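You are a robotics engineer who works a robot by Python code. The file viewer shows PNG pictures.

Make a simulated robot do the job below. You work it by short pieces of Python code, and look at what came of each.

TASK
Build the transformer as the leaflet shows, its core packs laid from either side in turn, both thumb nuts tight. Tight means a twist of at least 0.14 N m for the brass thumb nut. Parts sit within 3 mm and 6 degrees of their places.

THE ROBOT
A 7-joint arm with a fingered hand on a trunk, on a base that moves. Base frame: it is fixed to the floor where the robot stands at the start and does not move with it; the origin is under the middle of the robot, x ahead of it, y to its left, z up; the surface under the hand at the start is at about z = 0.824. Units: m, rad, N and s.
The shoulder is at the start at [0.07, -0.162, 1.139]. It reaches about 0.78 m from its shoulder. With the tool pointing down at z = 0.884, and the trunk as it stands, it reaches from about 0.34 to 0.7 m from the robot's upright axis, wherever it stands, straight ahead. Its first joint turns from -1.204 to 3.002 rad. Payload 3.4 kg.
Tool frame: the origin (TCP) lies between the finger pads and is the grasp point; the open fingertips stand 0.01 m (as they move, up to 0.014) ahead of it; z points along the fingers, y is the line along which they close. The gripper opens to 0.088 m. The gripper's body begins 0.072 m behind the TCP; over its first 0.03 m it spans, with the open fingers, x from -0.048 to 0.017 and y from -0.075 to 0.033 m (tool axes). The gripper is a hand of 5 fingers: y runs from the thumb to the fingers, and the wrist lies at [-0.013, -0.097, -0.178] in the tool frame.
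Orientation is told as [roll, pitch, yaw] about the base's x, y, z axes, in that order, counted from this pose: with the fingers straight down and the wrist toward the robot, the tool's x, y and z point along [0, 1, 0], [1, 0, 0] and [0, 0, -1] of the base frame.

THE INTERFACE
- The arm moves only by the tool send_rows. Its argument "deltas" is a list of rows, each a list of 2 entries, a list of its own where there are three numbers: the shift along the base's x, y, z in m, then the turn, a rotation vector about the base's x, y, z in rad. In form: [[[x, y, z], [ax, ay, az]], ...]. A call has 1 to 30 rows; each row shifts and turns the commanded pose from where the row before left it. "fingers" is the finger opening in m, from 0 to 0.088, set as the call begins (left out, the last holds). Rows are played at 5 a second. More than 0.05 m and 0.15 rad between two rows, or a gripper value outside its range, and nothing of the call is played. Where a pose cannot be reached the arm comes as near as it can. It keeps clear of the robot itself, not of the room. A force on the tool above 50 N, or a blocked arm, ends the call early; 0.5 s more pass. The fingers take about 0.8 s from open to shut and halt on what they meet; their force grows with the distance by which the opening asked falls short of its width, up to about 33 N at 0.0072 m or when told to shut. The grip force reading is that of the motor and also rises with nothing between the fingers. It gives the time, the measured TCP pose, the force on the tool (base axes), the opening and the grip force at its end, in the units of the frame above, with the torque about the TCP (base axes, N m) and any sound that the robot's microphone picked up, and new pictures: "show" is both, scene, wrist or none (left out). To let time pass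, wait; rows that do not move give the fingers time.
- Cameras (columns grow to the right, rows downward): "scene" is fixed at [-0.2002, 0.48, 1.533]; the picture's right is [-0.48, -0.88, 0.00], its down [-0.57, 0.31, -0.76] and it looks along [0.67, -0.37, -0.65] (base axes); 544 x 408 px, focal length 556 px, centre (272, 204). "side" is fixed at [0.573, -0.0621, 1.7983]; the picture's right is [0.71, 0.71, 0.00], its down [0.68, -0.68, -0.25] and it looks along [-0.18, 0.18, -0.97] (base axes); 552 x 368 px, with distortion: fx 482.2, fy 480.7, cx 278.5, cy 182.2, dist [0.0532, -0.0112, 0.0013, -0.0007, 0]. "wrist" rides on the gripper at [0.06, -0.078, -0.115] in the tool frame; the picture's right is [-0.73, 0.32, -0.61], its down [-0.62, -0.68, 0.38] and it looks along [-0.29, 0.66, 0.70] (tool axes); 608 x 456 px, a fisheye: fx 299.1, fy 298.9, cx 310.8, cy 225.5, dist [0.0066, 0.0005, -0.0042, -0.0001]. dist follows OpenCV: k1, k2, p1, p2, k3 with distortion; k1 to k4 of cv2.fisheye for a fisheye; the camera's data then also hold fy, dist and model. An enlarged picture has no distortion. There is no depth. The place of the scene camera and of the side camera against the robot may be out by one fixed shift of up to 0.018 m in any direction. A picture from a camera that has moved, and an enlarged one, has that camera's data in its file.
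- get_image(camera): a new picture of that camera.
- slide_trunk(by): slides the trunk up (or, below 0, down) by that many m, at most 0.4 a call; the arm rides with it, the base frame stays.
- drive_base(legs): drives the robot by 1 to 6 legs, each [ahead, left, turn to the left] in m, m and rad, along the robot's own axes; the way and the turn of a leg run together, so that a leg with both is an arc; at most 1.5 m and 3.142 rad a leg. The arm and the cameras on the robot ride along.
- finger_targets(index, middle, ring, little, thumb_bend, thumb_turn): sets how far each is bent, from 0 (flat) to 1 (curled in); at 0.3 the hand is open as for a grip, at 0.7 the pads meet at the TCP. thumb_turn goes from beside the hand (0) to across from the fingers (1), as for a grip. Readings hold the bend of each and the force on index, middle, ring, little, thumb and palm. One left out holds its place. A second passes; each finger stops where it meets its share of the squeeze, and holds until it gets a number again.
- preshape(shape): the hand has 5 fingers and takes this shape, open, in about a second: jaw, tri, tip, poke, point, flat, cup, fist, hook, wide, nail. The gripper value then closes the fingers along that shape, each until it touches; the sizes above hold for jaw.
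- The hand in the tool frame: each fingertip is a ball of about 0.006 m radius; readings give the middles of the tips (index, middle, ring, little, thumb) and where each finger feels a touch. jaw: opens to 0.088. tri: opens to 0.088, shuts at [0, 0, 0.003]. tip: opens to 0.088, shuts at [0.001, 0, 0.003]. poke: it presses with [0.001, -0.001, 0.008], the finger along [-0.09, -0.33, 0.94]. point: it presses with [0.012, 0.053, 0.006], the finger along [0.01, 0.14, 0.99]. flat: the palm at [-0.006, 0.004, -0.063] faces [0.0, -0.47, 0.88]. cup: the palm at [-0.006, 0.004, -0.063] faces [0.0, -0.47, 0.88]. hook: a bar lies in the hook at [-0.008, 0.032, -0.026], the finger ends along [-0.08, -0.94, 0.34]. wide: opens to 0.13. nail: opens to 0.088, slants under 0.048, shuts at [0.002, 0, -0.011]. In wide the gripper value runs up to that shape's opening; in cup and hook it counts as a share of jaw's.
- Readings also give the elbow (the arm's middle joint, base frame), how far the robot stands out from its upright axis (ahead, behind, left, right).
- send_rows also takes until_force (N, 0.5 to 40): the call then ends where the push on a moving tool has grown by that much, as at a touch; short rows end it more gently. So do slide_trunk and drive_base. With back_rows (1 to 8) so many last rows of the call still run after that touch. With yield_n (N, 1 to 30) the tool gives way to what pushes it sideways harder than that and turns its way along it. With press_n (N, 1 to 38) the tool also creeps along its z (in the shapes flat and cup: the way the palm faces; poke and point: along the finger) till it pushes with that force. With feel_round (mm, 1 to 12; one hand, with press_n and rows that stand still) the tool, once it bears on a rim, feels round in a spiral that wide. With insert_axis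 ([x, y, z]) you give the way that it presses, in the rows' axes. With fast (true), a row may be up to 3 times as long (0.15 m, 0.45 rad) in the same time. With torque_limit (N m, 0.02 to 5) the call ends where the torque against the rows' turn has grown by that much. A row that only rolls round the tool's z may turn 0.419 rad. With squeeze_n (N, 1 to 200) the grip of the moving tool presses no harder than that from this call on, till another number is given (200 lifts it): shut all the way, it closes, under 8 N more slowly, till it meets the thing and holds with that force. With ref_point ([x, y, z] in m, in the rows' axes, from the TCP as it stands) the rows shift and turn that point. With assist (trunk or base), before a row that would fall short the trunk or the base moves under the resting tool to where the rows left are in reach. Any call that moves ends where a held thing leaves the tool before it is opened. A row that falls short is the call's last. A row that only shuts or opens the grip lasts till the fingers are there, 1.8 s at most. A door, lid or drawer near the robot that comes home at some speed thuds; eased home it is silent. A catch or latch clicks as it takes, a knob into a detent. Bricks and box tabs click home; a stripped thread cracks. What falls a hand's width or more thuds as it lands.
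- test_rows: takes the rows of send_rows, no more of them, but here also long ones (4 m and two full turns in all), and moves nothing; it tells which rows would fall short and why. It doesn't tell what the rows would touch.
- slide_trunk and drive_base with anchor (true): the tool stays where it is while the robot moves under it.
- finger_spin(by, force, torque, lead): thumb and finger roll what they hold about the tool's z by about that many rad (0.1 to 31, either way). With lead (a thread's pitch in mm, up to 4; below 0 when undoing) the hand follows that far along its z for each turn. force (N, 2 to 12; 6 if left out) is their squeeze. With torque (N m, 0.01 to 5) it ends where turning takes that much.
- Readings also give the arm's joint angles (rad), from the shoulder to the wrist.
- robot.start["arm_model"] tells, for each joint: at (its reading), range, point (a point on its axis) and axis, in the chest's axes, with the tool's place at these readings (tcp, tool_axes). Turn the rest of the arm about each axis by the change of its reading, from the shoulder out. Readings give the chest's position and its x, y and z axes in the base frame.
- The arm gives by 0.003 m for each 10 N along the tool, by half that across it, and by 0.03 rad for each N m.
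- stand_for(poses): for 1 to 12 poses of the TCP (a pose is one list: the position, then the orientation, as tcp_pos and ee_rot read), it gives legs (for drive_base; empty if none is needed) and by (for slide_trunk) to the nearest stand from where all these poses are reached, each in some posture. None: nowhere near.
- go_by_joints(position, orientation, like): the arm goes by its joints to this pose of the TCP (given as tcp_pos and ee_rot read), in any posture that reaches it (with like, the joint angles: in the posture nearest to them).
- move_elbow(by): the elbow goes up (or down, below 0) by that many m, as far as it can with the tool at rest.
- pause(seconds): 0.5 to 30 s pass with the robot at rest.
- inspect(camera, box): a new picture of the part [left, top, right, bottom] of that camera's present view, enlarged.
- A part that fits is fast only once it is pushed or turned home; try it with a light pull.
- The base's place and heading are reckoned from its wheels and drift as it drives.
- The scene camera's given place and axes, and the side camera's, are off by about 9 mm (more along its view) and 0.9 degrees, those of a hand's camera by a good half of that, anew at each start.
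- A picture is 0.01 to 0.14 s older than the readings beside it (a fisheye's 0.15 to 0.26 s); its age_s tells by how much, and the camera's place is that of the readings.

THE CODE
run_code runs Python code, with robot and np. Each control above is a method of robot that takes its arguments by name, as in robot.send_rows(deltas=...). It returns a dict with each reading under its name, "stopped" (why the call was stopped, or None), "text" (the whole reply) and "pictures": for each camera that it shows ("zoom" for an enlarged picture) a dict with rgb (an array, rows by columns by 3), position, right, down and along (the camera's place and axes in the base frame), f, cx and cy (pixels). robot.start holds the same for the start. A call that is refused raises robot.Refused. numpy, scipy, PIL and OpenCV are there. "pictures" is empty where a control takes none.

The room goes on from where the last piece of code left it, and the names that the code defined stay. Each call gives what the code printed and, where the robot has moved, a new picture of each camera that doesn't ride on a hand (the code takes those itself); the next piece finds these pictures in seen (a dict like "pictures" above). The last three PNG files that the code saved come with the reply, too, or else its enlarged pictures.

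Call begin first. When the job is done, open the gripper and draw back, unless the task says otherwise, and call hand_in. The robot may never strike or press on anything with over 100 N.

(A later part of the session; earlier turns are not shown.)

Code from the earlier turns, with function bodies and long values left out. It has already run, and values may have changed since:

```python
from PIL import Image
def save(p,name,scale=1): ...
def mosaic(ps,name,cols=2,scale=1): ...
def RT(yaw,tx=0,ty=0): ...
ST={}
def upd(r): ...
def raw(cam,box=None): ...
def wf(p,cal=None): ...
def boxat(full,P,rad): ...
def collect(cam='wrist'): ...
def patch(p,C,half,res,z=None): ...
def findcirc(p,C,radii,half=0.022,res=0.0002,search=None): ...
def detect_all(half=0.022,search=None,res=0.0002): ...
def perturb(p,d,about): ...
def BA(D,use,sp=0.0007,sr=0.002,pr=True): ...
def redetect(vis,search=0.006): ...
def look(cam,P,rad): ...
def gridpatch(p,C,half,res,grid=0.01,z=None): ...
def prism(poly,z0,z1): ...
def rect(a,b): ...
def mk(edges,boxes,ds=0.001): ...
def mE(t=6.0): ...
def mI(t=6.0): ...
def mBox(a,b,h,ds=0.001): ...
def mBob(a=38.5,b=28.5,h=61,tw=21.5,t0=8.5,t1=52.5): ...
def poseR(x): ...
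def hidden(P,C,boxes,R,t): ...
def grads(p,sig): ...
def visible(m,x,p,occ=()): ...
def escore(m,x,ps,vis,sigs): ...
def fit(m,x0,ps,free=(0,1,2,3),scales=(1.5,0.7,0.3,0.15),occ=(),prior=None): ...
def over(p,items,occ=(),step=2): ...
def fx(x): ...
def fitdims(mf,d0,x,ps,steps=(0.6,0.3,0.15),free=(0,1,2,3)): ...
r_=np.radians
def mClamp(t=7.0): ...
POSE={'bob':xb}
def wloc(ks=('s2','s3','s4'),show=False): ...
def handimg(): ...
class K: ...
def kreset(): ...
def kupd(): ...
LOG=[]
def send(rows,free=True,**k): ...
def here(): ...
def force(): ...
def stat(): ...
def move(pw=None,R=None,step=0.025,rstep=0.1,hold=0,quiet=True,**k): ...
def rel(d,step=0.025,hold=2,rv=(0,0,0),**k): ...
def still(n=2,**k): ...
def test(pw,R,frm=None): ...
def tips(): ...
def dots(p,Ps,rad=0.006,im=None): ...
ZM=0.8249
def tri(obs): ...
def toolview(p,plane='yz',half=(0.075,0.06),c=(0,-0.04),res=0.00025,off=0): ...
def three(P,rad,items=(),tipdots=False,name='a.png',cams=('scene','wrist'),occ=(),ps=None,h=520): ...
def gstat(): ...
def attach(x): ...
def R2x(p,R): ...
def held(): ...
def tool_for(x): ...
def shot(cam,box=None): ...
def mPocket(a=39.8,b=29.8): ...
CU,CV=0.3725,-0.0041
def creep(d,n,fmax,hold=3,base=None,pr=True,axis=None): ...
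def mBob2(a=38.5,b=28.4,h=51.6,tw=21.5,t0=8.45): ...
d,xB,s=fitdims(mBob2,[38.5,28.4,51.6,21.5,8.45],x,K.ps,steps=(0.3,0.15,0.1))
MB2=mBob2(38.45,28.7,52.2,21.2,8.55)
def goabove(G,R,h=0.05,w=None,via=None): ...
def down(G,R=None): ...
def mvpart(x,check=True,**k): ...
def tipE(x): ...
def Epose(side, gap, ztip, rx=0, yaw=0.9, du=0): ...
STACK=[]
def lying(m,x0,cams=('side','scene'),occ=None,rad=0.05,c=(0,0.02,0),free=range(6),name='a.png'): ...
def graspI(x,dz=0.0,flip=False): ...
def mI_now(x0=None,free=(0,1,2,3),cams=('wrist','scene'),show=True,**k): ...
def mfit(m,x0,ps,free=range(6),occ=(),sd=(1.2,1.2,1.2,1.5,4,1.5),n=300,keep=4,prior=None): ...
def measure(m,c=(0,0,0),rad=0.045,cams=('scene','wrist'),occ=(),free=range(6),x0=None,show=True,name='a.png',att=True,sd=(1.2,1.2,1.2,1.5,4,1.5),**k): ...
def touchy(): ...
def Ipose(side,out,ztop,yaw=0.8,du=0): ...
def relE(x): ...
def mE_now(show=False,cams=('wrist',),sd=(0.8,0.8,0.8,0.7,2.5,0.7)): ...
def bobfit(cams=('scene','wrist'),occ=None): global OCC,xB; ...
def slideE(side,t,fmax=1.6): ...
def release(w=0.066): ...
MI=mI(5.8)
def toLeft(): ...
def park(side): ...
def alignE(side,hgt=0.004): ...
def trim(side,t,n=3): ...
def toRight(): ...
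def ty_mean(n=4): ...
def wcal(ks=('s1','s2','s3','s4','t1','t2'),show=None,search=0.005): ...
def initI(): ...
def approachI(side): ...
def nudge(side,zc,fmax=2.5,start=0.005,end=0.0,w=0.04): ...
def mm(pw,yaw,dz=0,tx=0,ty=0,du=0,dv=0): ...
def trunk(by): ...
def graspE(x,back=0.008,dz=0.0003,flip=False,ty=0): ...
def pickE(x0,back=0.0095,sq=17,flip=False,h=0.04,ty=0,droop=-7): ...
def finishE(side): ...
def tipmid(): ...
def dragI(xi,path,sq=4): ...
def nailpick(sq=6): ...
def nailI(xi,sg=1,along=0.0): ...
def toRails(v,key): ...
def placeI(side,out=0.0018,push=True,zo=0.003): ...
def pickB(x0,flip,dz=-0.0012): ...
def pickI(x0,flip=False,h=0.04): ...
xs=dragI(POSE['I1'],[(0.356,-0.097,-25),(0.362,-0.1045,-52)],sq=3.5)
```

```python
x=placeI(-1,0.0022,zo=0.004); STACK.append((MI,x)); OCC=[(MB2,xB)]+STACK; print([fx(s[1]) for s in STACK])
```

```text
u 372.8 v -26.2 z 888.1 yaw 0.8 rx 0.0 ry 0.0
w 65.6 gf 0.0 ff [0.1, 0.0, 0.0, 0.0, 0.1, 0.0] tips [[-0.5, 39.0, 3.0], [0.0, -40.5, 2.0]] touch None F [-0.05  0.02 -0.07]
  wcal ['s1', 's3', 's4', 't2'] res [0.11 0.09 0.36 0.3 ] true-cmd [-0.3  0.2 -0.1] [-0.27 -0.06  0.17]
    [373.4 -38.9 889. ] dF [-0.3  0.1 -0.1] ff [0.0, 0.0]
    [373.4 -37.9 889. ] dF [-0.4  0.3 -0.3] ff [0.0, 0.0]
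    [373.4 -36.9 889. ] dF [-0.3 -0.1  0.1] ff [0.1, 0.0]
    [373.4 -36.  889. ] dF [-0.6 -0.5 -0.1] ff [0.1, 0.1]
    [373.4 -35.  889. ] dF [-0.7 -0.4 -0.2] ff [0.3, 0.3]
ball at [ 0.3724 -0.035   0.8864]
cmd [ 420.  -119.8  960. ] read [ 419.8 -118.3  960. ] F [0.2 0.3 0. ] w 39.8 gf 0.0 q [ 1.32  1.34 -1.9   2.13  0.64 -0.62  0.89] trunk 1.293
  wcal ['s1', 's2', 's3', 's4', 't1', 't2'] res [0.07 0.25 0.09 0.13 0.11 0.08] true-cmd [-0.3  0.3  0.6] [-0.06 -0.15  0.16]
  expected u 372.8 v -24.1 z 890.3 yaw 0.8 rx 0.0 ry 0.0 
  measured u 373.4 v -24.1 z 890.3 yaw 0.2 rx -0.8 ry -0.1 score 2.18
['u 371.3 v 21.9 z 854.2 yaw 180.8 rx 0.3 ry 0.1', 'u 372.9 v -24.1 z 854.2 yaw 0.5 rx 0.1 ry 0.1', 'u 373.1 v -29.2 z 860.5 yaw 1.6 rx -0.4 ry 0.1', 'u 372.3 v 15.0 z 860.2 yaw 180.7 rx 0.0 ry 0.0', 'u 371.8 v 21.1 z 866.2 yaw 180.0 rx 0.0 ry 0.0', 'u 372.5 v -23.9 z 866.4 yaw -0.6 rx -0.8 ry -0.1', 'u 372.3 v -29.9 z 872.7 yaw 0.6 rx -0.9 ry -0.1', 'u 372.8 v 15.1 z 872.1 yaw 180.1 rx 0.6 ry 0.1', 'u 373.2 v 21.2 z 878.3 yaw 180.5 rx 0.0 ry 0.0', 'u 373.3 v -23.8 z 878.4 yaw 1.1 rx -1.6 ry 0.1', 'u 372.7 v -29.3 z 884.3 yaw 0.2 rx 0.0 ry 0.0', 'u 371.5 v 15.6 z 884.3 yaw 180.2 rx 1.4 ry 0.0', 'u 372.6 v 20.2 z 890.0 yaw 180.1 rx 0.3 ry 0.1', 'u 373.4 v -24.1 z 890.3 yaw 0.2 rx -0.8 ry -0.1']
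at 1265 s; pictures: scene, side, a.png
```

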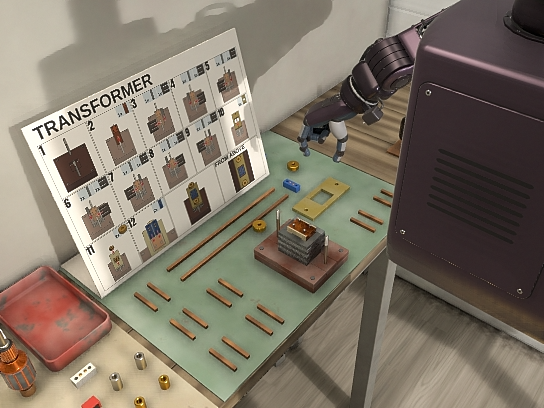

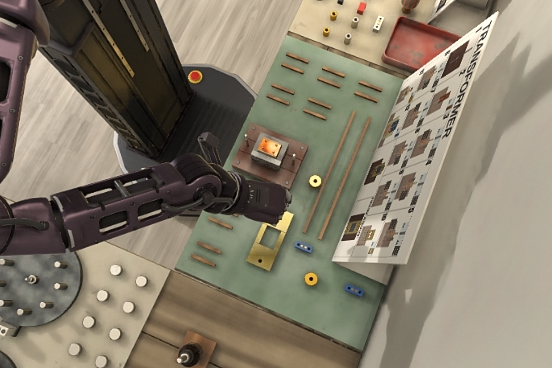

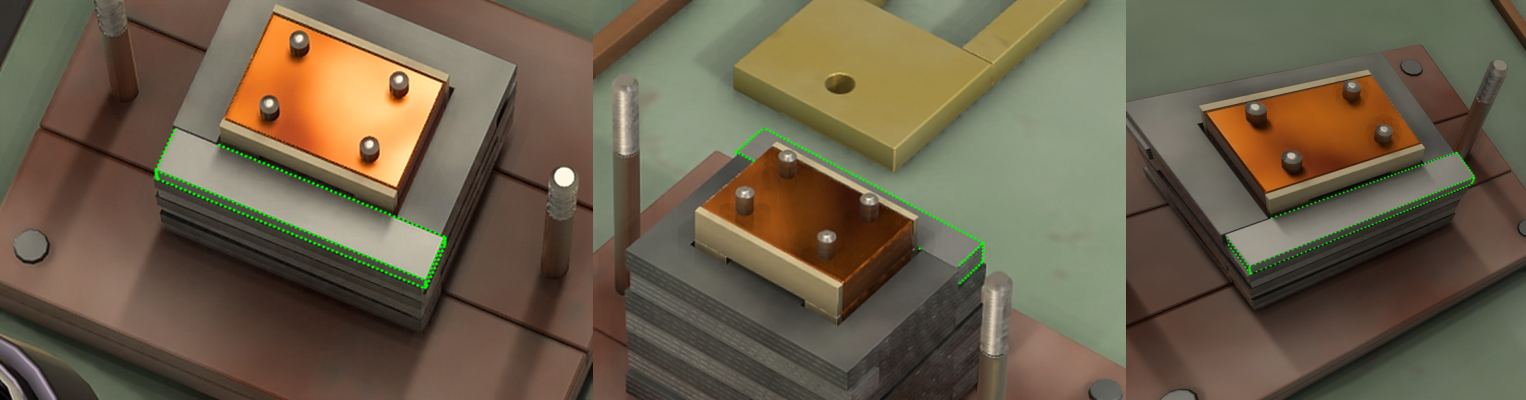

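```python
ps=[look(c,np.array([CU,CV,0.875]),0.055) for c in ('side','scene','wrist')]
mosaic(ps,'a.png',3)
r=robot.inspect(camera='scene',box=[95,140,275,290]); save(r['pictures']['zoom'],'b.png',2)
r=robot.inspect(camera='scene',box=[170,90,275,230]); save(r['pictures']['zoom'],'c.png',2)
```

```text
at 1265 s; pictures: a.png, b.png, c.png
```

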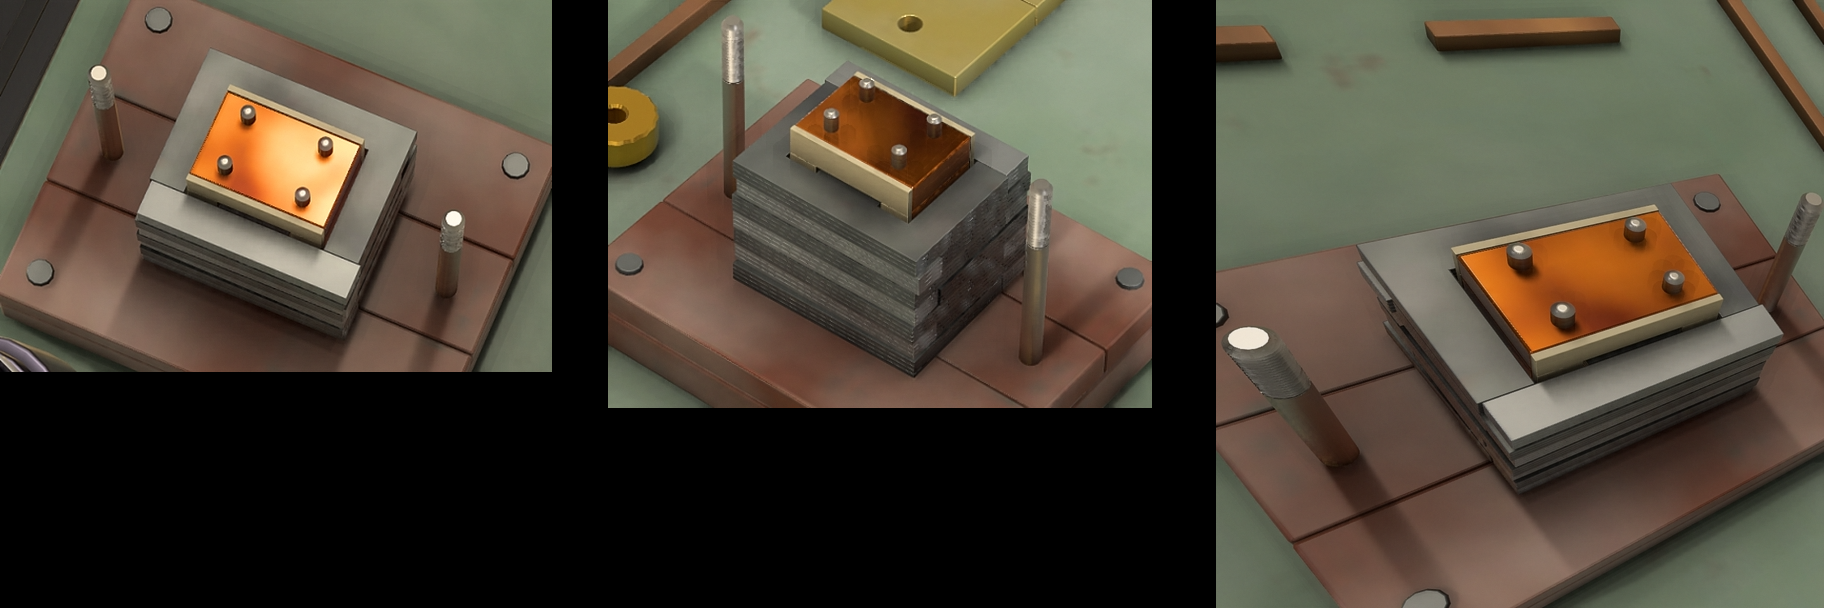

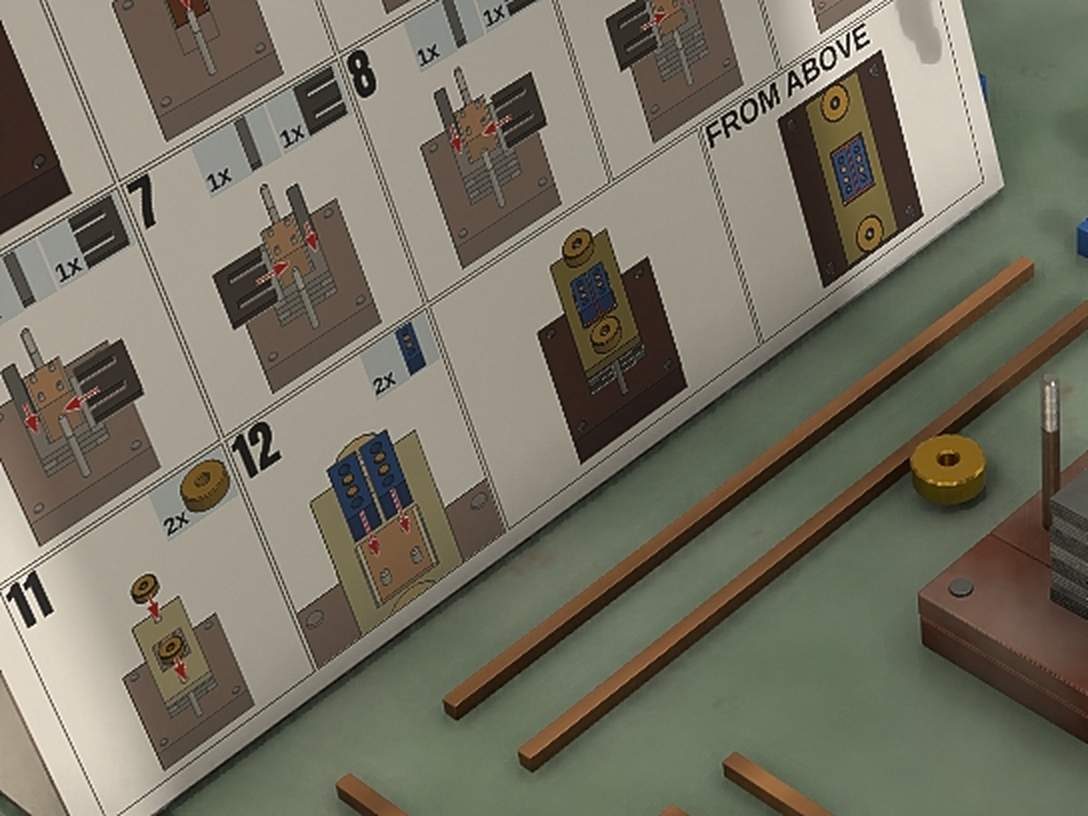

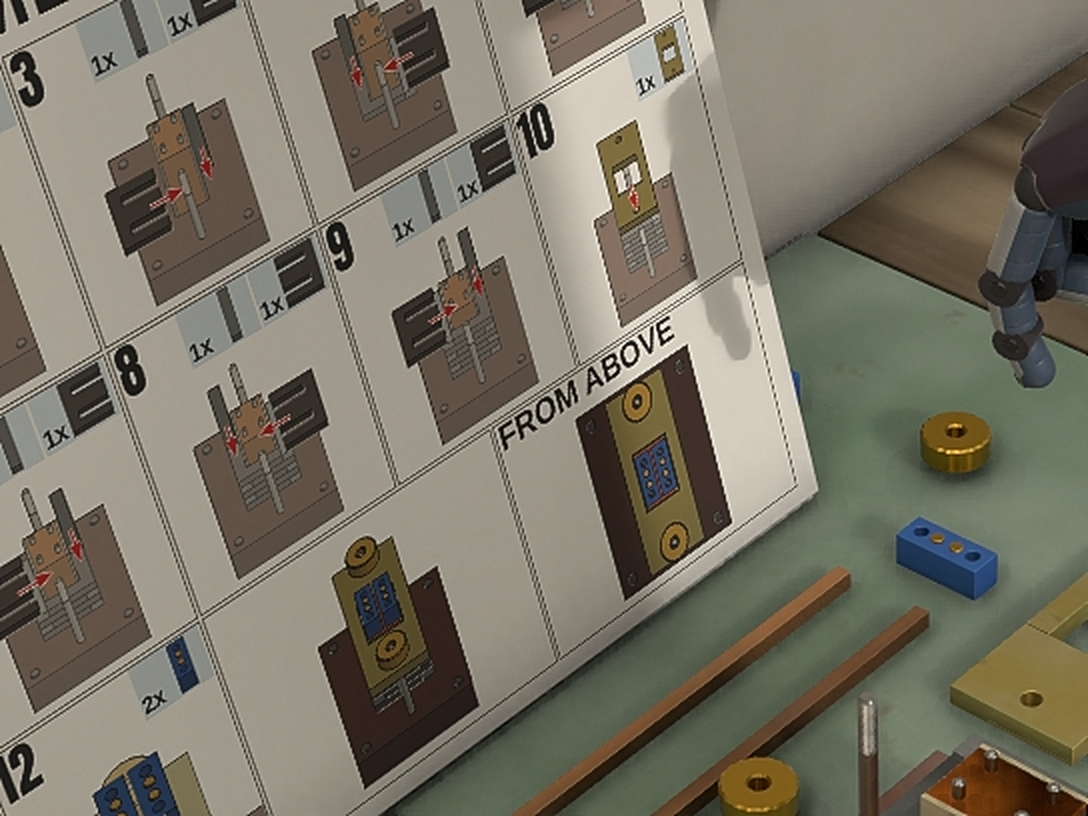

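```python
move((0.42,-0.10,0.97),RT(0),hold=2)
for sh in ('tri','jaw'):
    upd(robot.preshape(shape=sh))
    for w in (0.062,0.05,0.044):
        still(5,fingers=w); print(sh,w,(np.array(ST['fingertips'])*1e3).round(1).tolist())
upd(robot.preshape(shape='tri')); still(5,fingers=0.062)
move((0.42,-0.20,0.95),RT(0),hold=3); 
for t in (7.0,7.5,8.0):
    x=measure(mClamp(t),(0,0,0),0.075,cams=('scene','wrist'),x0=POSE['C'],att=False,free=(0,1,2,3),sd=(0.7,0.7,0.7,0.7,1,1))
```

```text
tri 0.062 [[7.6, 37.4, 2.6], [-7.4, 37.2, 3.4], [-20.5, -7.0, -46.3], [-31.2, -7.3, -51.8], [-0.2, -37.6, 2.8]]
tri 0.05 [[6.8, 30.4, 3.0], [-6.5, 31.4, 3.5], [-20.5, -7.0, -46.3], [-31.2, -7.3, -51.8], [0.1, -30.8, 3.3]]
tri 0.044 [[6.1, 28.6, 3.1], [-7.0, 27.6, 3.0], [-21.5, -6.1, -46.8], [-31.2, -7.3, -51.8], [-0.4, -28.9, 2.9]]
jaw 0.062 [[4.9, 37.8, 2.7], [-8.6, 37.2, 2.3], [-23.0, 38.0, -0.5], [-36.0, 38.8, -11.8], [-0.6, -37.9, 2.5]]
jaw 0.05 [[5.2, 31.1, 3.6], [-9.5, 31.1, 3.0], [-22.7, 31.6, 0.6], [-35.7, 32.3, -9.9], [0.0, -31.7, 2.0]]
jaw 0.044 [[5.4, 28.1, 2.8], [-9.5, 27.8, 2.6], [-23.0, 28.0, -0.3], [-36.5, 30.1, -9.6], [0.3, -28.0, 2.0]]
  expected u 438.4 v -155.8 z 832.5 yaw 90.1 rx 0.0 ry 0.0 
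  measured u 439.7 v -156.8 z 830.8 yaw 90.0 rx 0.0 ry 0.0 score 1.72
  expected u 438.4 v -155.8 z 832.5 yaw 90.1 rx 0.0 ry 0.0 
  measured u 439.8 v -156.8 z 830.8 yaw 90.1 rx 0.0 ry 0.0 score 1.69
  expected u 438.4 v -155.8 z 832.5 yaw 90.1 rx 0.0 ry 0.0 
  measured u 439.8 v -156.8 z 830.7 yaw 90.1 rx 0.0 ry 0.0 score 1.68
at 1283 s; pictures: scene, side, a.png
```

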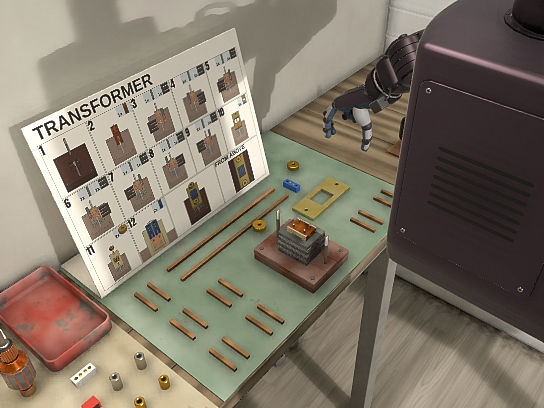

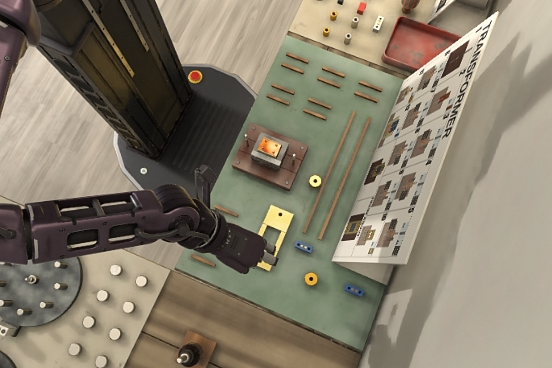

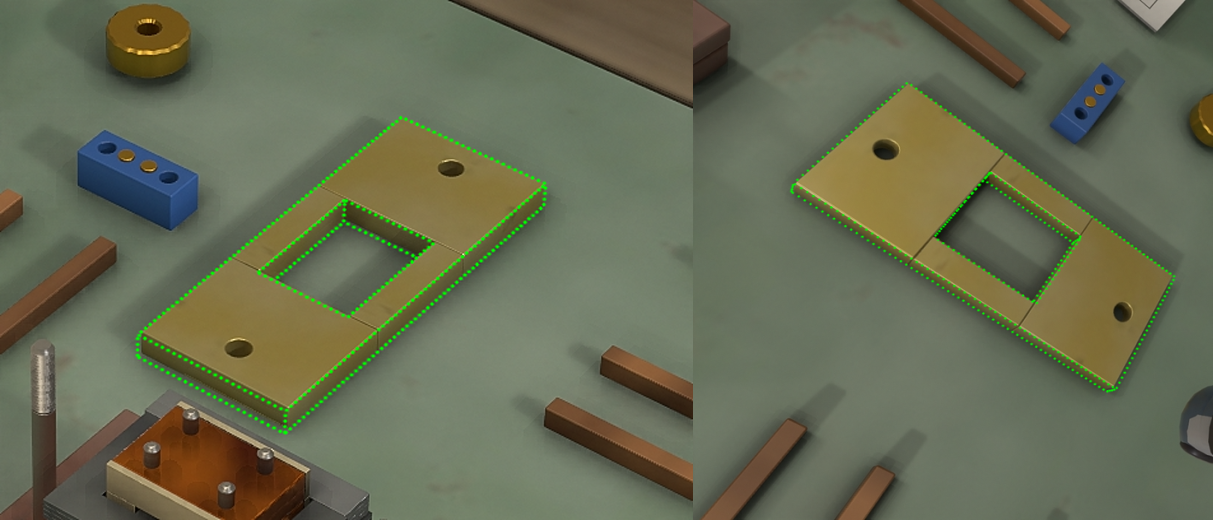

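```python
move((0.46,-0.30,0.99),RT(0),hold=3) if False else None
move((0.43,-0.20,0.97),RT(20),hold=3); wcal()
def circ(cx,cy,r,z,n=16,w=1.5):
    t=np.linspace(0,2*np.pi,n+1); return [((cx+r*np.cos(a),cy+r*np.sin(a),z),(cx+r*np.cos(b),cy+r*np.sin(b),z),w) for a,b in zip(t[:-1],t[1:])]
def mC(L=61,Wd=25,a=20.5,b=15.3,t=7.0,hr=3.6):
    return mk(prism(rect(L,Wd),-t,0)+prism(rect(a,b),-t,0)+circ(50,0,hr,0)+circ(-50,0,hr,0),[[(-L,-Wd,-t),(-a,Wd,0)],[(a,-Wd,-t),(L,Wd,0)],[(-L,-Wd,-t),(L,-b,0)],[(-L,b,-t),(L,Wd,0)]])
pw_=look('wrist',POSE['C'][:3],0.07)
move((0.42,0.08,0.99),RT(30),hold=3)
psC=[look(c,POSE['C'][:3],0.07) for c in ('side','scene')]+[pw_]
d,x,s=fitdims(mC,[61,25,20.5,15.3,7,3.6],POSE['C'],psC,steps=(0.6,0.3,0.15,0.15)); print(d,fx(x),s)
three(None,0,[(mC(*d),x)],ps=psC)
ps=[look(c,POSE['C'][:3]+[0,0.045,0],0.03) for c in ('side','scene')]; three(None,0,[(mC(*d),x)],ps=ps,name='b.png')
```

```text
wcal ['s1', 's2', 's4', 't1'] res [0.04 0.11 0.04 0.09] true-cmd [ 0.3 -1.   0.3] [-0.04 -0.09  0.02]
[61.   24.85 20.5  15.3   7.3   3.75] u 438.6 v -155.9 z 832.4 yaw 90.1 rx 0.0 ry 0.0 2.259454114588259
at 1287 s; pictures: scene, side, a.png, b.png
```

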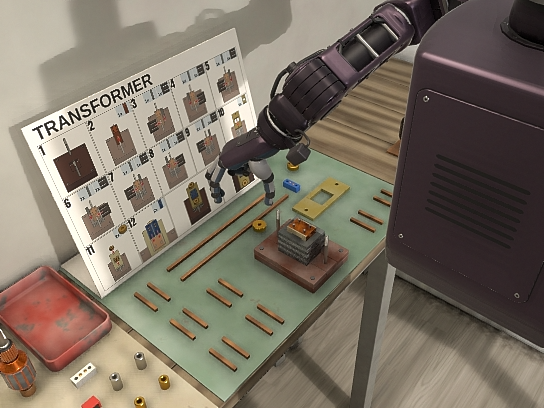

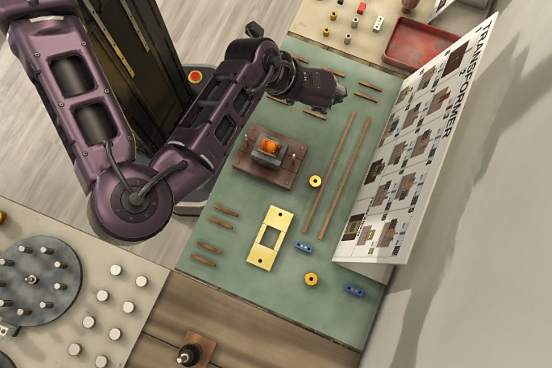

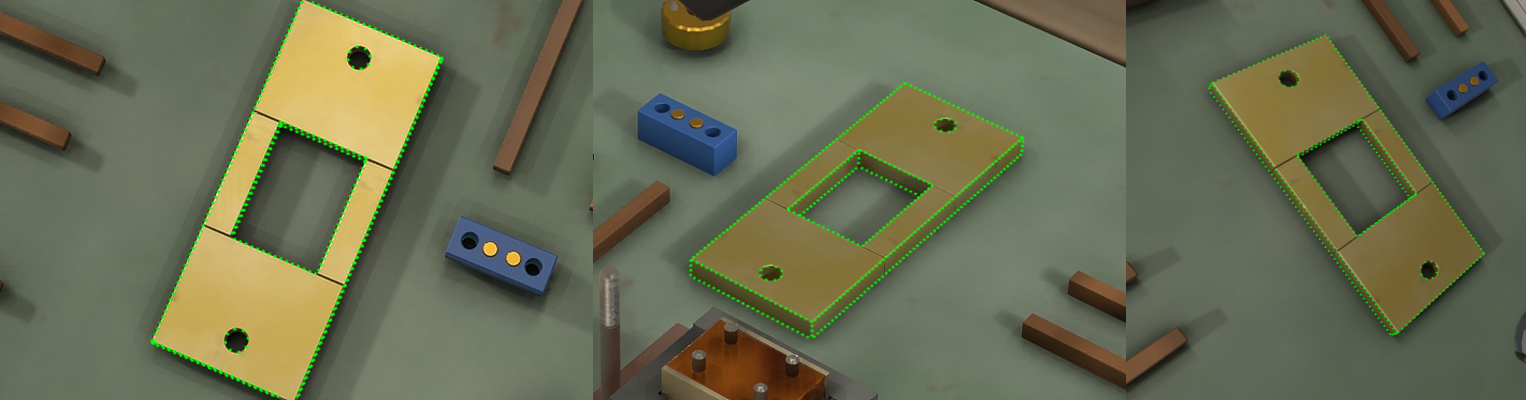

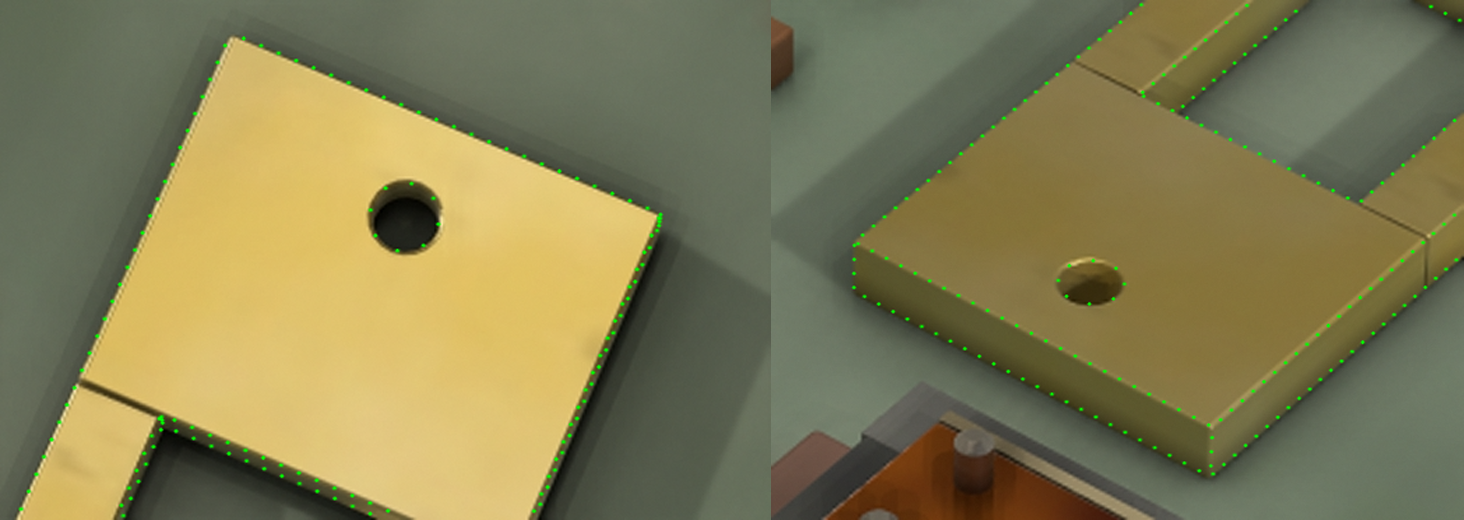

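```python
MC=mC(61,24.9,20.5,15.3,7.4,3.75); POSE['C']=x.copy()
move((0.43,-0.12,0.97),RT(0)); 
G=np.array([x[0],x[1],ZM+0.0125]); R=RT(np.degrees(x[3])-90)
print([mm(G,0,dz) for dz in(-0.04,0,0.04)],[mm((CU,CV,0.90),90,dz) for dz in(-0.08,-0.04,0,0.04)])
goabove(G,R,0.05,w=0.062); down(G); creep((0,0,-0.0007),8,1.0); gstat()
x=measure(MC,(0,0,0),0.06,x0=POSE['C'],cams=('wrist','scene'),att=False,free=(0,1,3),show=False); three(None,0,[(MC,x)],ps=K.ps,tipdots=True)
```

```text
[0.61, 0.73, 0.84] [0.44, 0.52, 0.61, 0.72]
cmd [ 438.5 -155.9  837.4] read [ 437.5 -156.5  837.4] F [-0.1 -0.  -0.2] w 60.4 gf 0.1 q [ 0.94  1.12 -1.8   1.76  0.14 -0.62  1.54] trunk 1.292
    [ 438.5 -155.9  836.7] dF [ 0.2  0.2 -0. ] ff [0.0, 0.1]
    [ 438.5 -155.9  836. ] dF [0.1 0.1 0.3] ff [0.0, 0.0]
    [ 438.5 -155.9  835.3] dF [ 0.1 -0.2  0.5] ff [0.0, 0.1]
    [ 438.5 -155.9  834.6] dF [ 0.1 -0.1  0.5] ff [0.0, 0.0]
    [ 438.5 -155.9  833.9] dF [-0.2 -0.4  1.1] ff [0.0, 0.1]
w 60.8 gf 0.0 ff [0.0, 1.6, 0.0, 0.0, 0.1, 0.0] tips [[7.0, 37.5, 2.4], [-0.7, -37.8, 2.1]] touch [None, [-0.0103, 0.0369, 0.0102], None, None, None] F [-0.37 -0.43  0.86]
  expected u 438.6 v -155.9 z 832.4 yaw 90.1 rx 0.0 ry 0.0 
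  measured u 439.2 v -155.4 z 832.4 yaw 89.6 rx 0.0 ry 0.0 score 1.32
at 1299 s; pictures: scene, side, a.png
```

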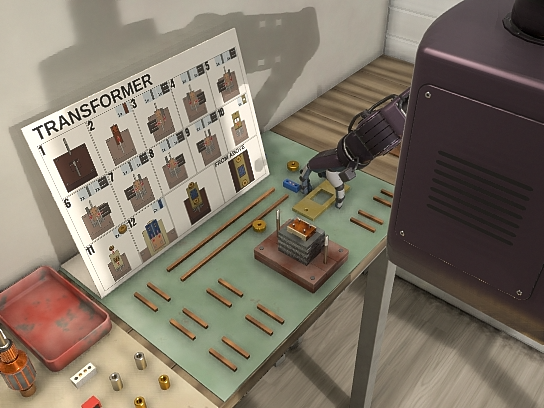

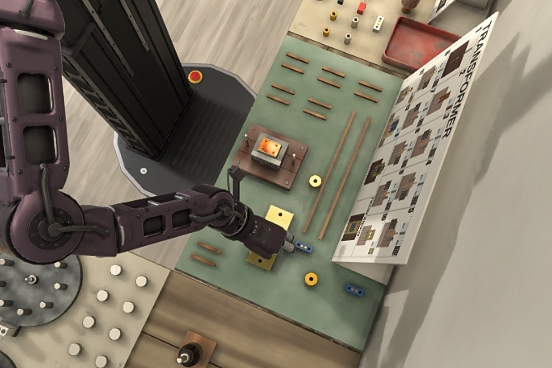

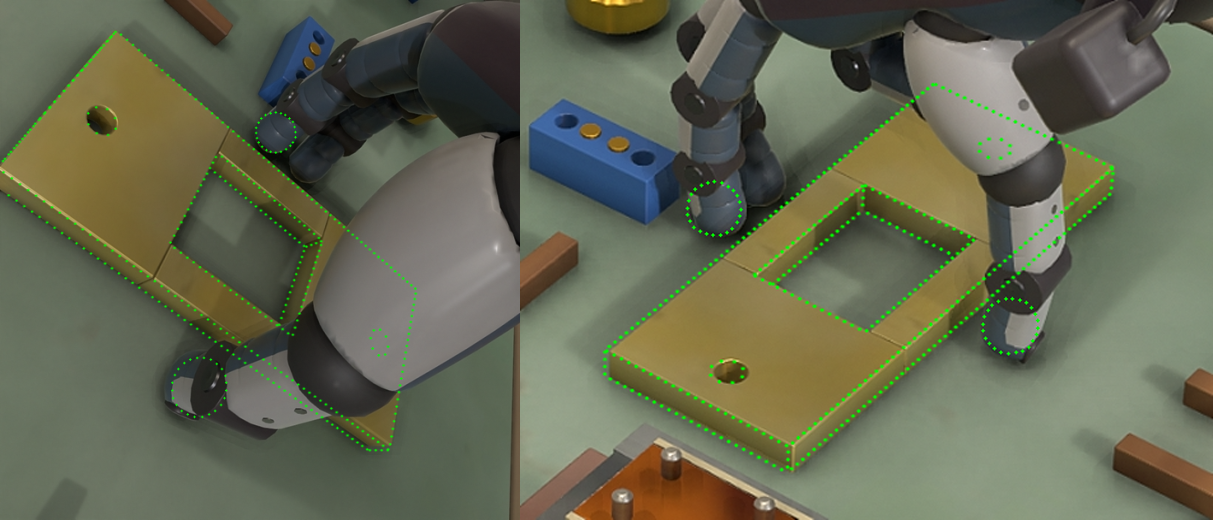

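```python
creep((0,0,-0.0004),3,1.6); gstat()
still(3,fingers=0.056); gstat(); still(7,fingers=0.0,squeeze_n=12)
if ST['stopped']: still(4,fingers=0.0,squeeze_n=12)
gstat(); stat(); attach(POSE['C'])
rel((0,0,0.008),step=0.002,hold=5); gstat(); stat()
x=measure(MC,(0,0,0),0.06,cams=('wrist','scene'),sd=(1,1,1.5,1,2,2))
```

```text
[ 438.5 -155.9  833.5] dF [-0.4 -0.   1.8] ff [0.0, 0.0]
w 60.8 gf 0.1 ff [0.0, 2.7, 0.1, 0.0, 0.0, 0.1] tips [[7.0, 37.5, 2.4], [-0.7, -37.8, 2.1]] touch [None, [-0.0083, 0.0365, 0.0102], None, None, None] F [-0.77 -0.46  2.63]
w 55.1 gf 0.1 ff [0.0, 2.0, 0.1, 0.0, 0.5, 0.1] tips [[7.0, 33.0, 3.2], [-0.8, -33.5, 1.4]] touch [None, [-0.0083, 0.0347, 0.0098], None, None, [0.0031, -0.038, 0.0091]] F [ 0.07 -0.43  2.51]
w 45.0 gf 11.5 ff [6.8, 5.2, 0.0, 0.0, 13.3, 0.0] tips [[7.4, 28.8, 3.5], [0.2, -28.5, 2.1]] touch [[0.0083, 0.0256, 0.0044], [-0.0069, 0.0251, 0.003], None, None, [0.0012, -0.0264, 0.0045]] F [0.03 0.24 3.3 ]
cmd [ 438.4 -156.   833.6] read [ 438.2 -155.5  834. ] F [0.  0.2 3.3] w 45.0 gf 11.5 q [ 0.93  1.12 -1.8   1.75  0.14 -0.61  1.54] trunk 1.292
w 44.6 gf 11.5 ff [5.8, 5.0, 0.1, 0.0, 10.5, 0.0] tips [[7.4, 28.8, 3.5], [0.2, -28.5, 2.1]] touch [[0.0064, 0.024, 0.0035], [-0.0066, 0.0253, 0.003], None, None, [0.0009, -0.0244, 0.002]] F [ 0.24 -0.15 -2.82]
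cmd [ 438.3 -156.1  841.5] read [ 437.5 -157.1  840.5] F [ 0.2 -0.1 -2.8] w 44.6 gf 11.5 q [ 0.94  1.13 -1.8   1.78  0.15 -0.63  1.53] trunk 1.292
  expected u 438.5 v -156.0 z 840.3 yaw 90.1 rx 0.0 ry 0.0 
  measured u 438.9 v -156.1 z 838.9 yaw 90.3 rx -0.8 ry 0.3 score 1.22
at 1305 s; pictures: scene, side, a.png
```

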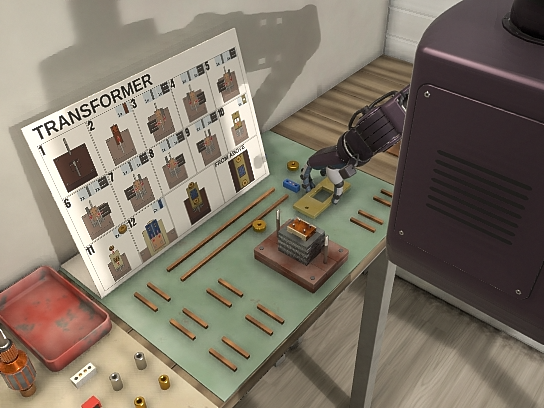

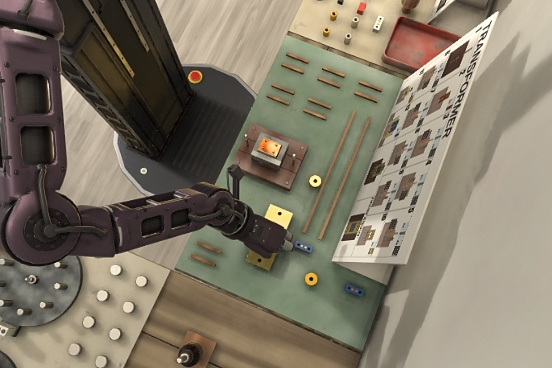

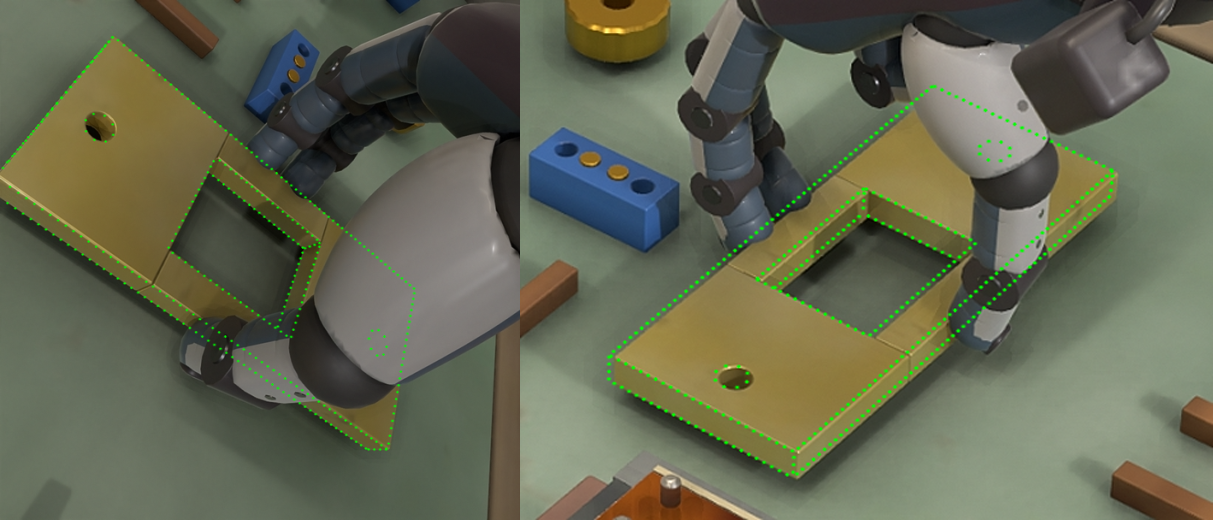

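```python
p0=look('scene',held()[:3],0.065); w0=shot('wrist')
still(25); gstat()
for k in range(2): rel((0,0,0.006),step=0.006,hold=0); rel((0,0,-0.006),step=0.006,hold=0)
still(5); gstat()
x=measure(MC,(0,0,0),0.06,cams=('wrist','scene'),sd=(1,1,1.5,1,2,2),show=False)
ps=[look('scene',tips()[4],0.015),look('scene',tips()[0],0.015),look('wrist',tips()[4],0.02)]; three(None,0,[(MC,x)],ps=ps,tipdots=True); print(K.hp)
```

```text
w 43.8 gf 12.2 ff [5.3, 5.4, 0.1, 0.0, 10.8, 0.0] tips [[8.0, 29.1, 4.0], [0.2, -28.5, 2.1]] touch [[0.0083, 0.0255, 0.0032], [-0.0076, 0.0252, 0.0028], None, None, [0.0, -0.0248, 0.0028]] F [-0.09 -0.07 -2.93]
w 44.2 gf 12.2 ff [5.7, 5.3, 0.1, 0.0, 10.8, 0.0] tips [[6.8, 27.9, 3.0], [-0.1, -28.8, 3.5]] touch [[0.0068, 0.0252, 0.0035], [-0.0068, 0.025, 0.0025], None, None, [0.0005, -0.0249, 0.0038]] F [-0.07 -0.18 -2.91]
  expected u 438.7 v -156.1 z 838.4 yaw 90.3 rx -0.8 ry 0.3 
  measured u 438.2 v -156.0 z 838.8 yaw 90.0 rx 0.0 ry -1.9 score 1.36
[0.0002 0.0001 0.0021]
at 1314 s; pictures: scene, side, a.png
```

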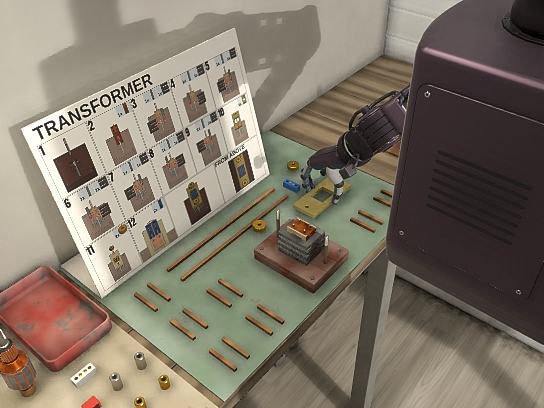

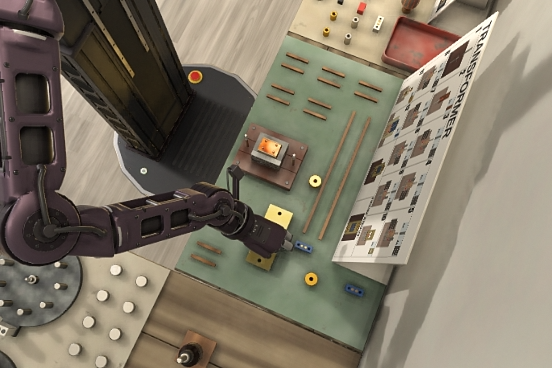

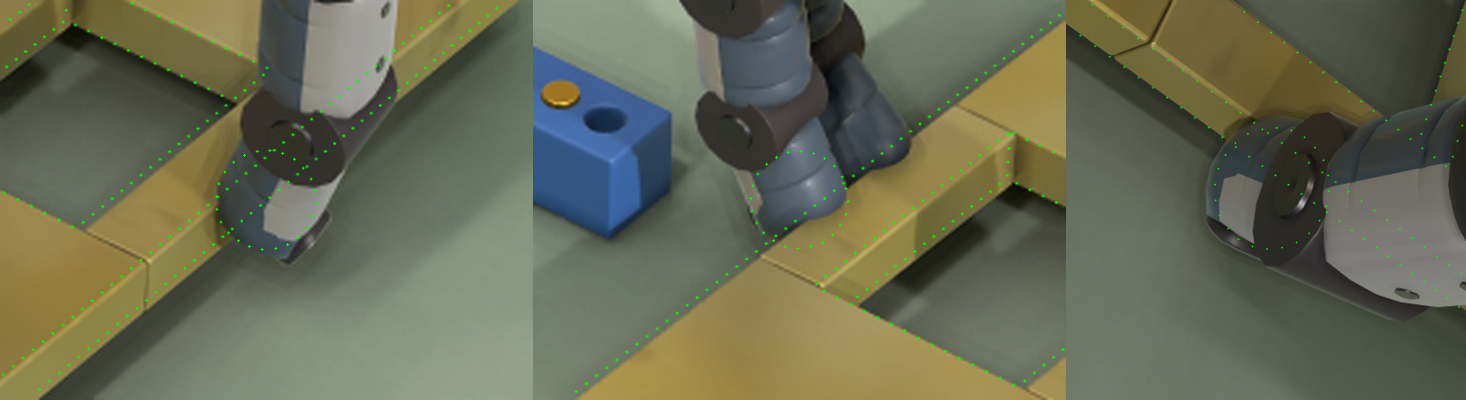

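```python
rel((0,0,0.024),step=0.005,hold=0)
move(None,RT(90),rstep=0.06,hold=3); gstat()
x=measure(MC,(0,0,0),0.06,cams=('wrist','scene'),sd=(1,1,1,1,1.5,1.5),show=False,att=False)
rel((0,0,0.068),step=0.007,hold=0); move((CU,CV,here()[2]),step=0.01,hold=4,quiet=False); gstat(); print(fx(held()))
wcal(); x=measure(MC,(0,0,0),0.07,cams=('wrist','scene'),sd=(1,1,1,1,1.5,1.5),att=False)
```

```text
w 43.1 gf 11.9 ff [5.7, 6.1, 0.1, 0.1, 11.7, 0.0] tips [[6.8, 27.9, 3.0], [0.2, -29.2, 1.8]] touch [[0.0072, 0.025, 0.0032], [-0.0074, 0.0255, 0.0032], None, None, [-0.0003, -0.025, 0.0022]] F [-0.   -0.09 -2.94]
  expected u 438.0 v -156.0 z 862.7 yaw 180.0 rx 0.1 ry -1.9 
  measured u 438.4 v -155.1 z 862.0 yaw 180.3 rx 0.2 ry -0.0 score 1.56
  NOTE ['stopped in row 10: the held thing left the tool; the commanded pose is now the measured one']
  STOPPED: stopped in row 10: the held thing left the tool; the commanded pose is now the measured one
cmd [407.  -85.6 932.8] read [407.  -85.6 932.8] F [-0.1  0.7  0.2] w 18.1 gf 0.1 q [ 1.5   1.07 -2.15  1.71 -0.88  0.68  1.65] trunk 1.297
w 18.1 gf 0.1 ff [0.1, 0.1, 0.0, 0.0, 0.0, 0.0] tips [[7.0, 14.9, 2.4], [0.8, -12.8, 2.5]] touch None F [-0.06  0.67  0.2 ]
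u 406.9 v -85.5 z 930.7 yaw 179.9 rx -0.1 ry -1.8
  wcal ['s1', 's2', 's4', 't2'] res [0.08 0.1  0.05 0.03] true-cmd [0.5 0.4 0.9] [-0.02  0.04 -0.03]
  expected u 406.9 v -85.5 z 930.7 yaw 179.9 rx -0.1 ry -1.8 
  measured u 404.3 v -84.6 z 932.6 yaw 179.3 rx 1.9 ry -3.2 score 0.75
at 1327 s; pictures: scene, side, a.png
```

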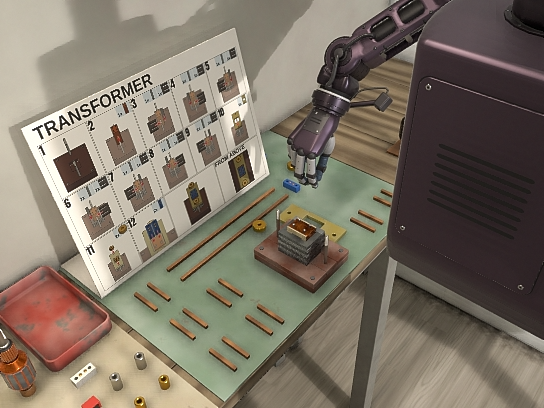

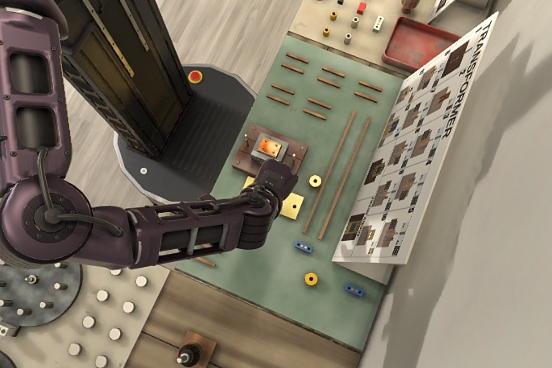

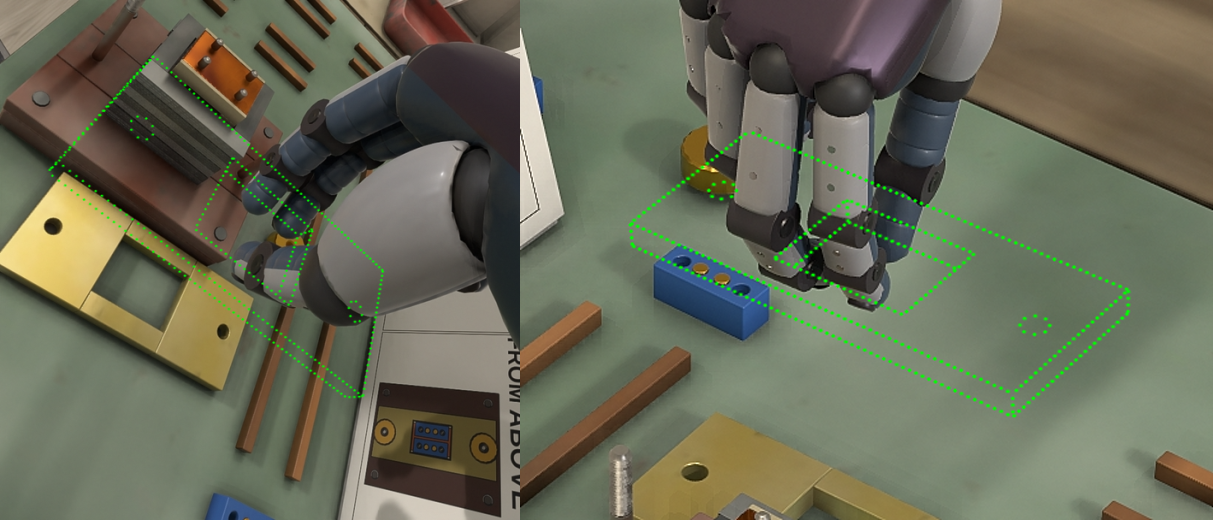

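```python
print(LOG[-1][:900])
rel((0,0,0.04),hold=0); move((0.43,-0.19,0.98),RT(30),hold=3,fingers=0.062); wcal()
pw_=look('wrist',np.array([0.41,-0.09,0.83]),0.08); pw2=look('wrist',np.array([CU,CV,0.875]),0.055)
move((0.43,0.10,0.99),RT(30),hold=3)
ps=[look(c,np.array([0.40,-0.06,0.84]),0.11) for c in ('side','scene')]+[pw_]; mosaic(ps,'a.png',3)
ps=[look(c,np.array([CU,CV,0.875]),0.055) for c in ('side','scene')]+[pw2]; three(None,0,STACK[-2:]+[(MB2,xB)],ps=ps,occ=OCC,name='b.png')
im=gridpatch(look('side',np.array([0.41,-0.09,0.8324]),0.09),np.array([0.41,-0.09,0.8324]),0.09,0.00025); Image.fromarray(im).save('c.png')
```

```text
time: 1326.5
tcp_pos: [0.4104, 0.0674, 0.9328]
ee_rot: [-0.001, -0.004, 1.939]
wrist_force: [-0.3, 0.6, 0.2]
moment: [0.02, 0.0, 0.03]
grip_width: 0.0181
grasp_force: 0.1
shape: tri
bend: [0.62, 0.62, 0.95, 0.97, 0.62, 1.0]
finger forces: [0.1, 0.1, 0.0, 0.0, 0.0, 0.0]
fingertips: [[0.007, 0.0149, 0.0024], [-0.0082, 0.0156, 0.0033], [-0.0213, -0.0055, -0.0469], [-0.0305, -0.007, -0.0524], [0.0008, -0.0128, 0.0025]]
joint angles: [1.501, 1.068, -2.155, 1.71, -0.876, 0.679, 1.648]
elbow: [0.3219, -0.1846, 1.2699]
joints allow a turn about the tool's z of: [0.524, -4.363]
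trunk travel left (down, up): [-0.784, 0.156]
robot x, y, heading: [-0.0445, 0.1373, 0.353]
stands out: [0.461, 0.261, 0.261, 0.496]
chest position: [-0.0373, 0.1294, 1.2973]
chest axes: [[0.94, 0.3411, -0.0005], [-0.3411, 0.94, 0.0024], [0.0013, -0.0021, 1.0]]
stopped in row 10: the held thing left the tool; the commanded
  wcal ['s1', 's2', 's4', 't1', 't2'] res [0.1  0.1  0.13 0.04 0.03] true-cmd [-0.9 -0.5 -0.6] [-0.15  0.14 -0.1 ]
  NOTE ['out of reach, approached as far as the arm can: row 5 (row 5: joint 6, 7 at its end (1 is at the shoulder); short by 0.019 m and 0.0 rad)']
at 1334 s; pictures: scene, side, a.png, b.png, c.png
```

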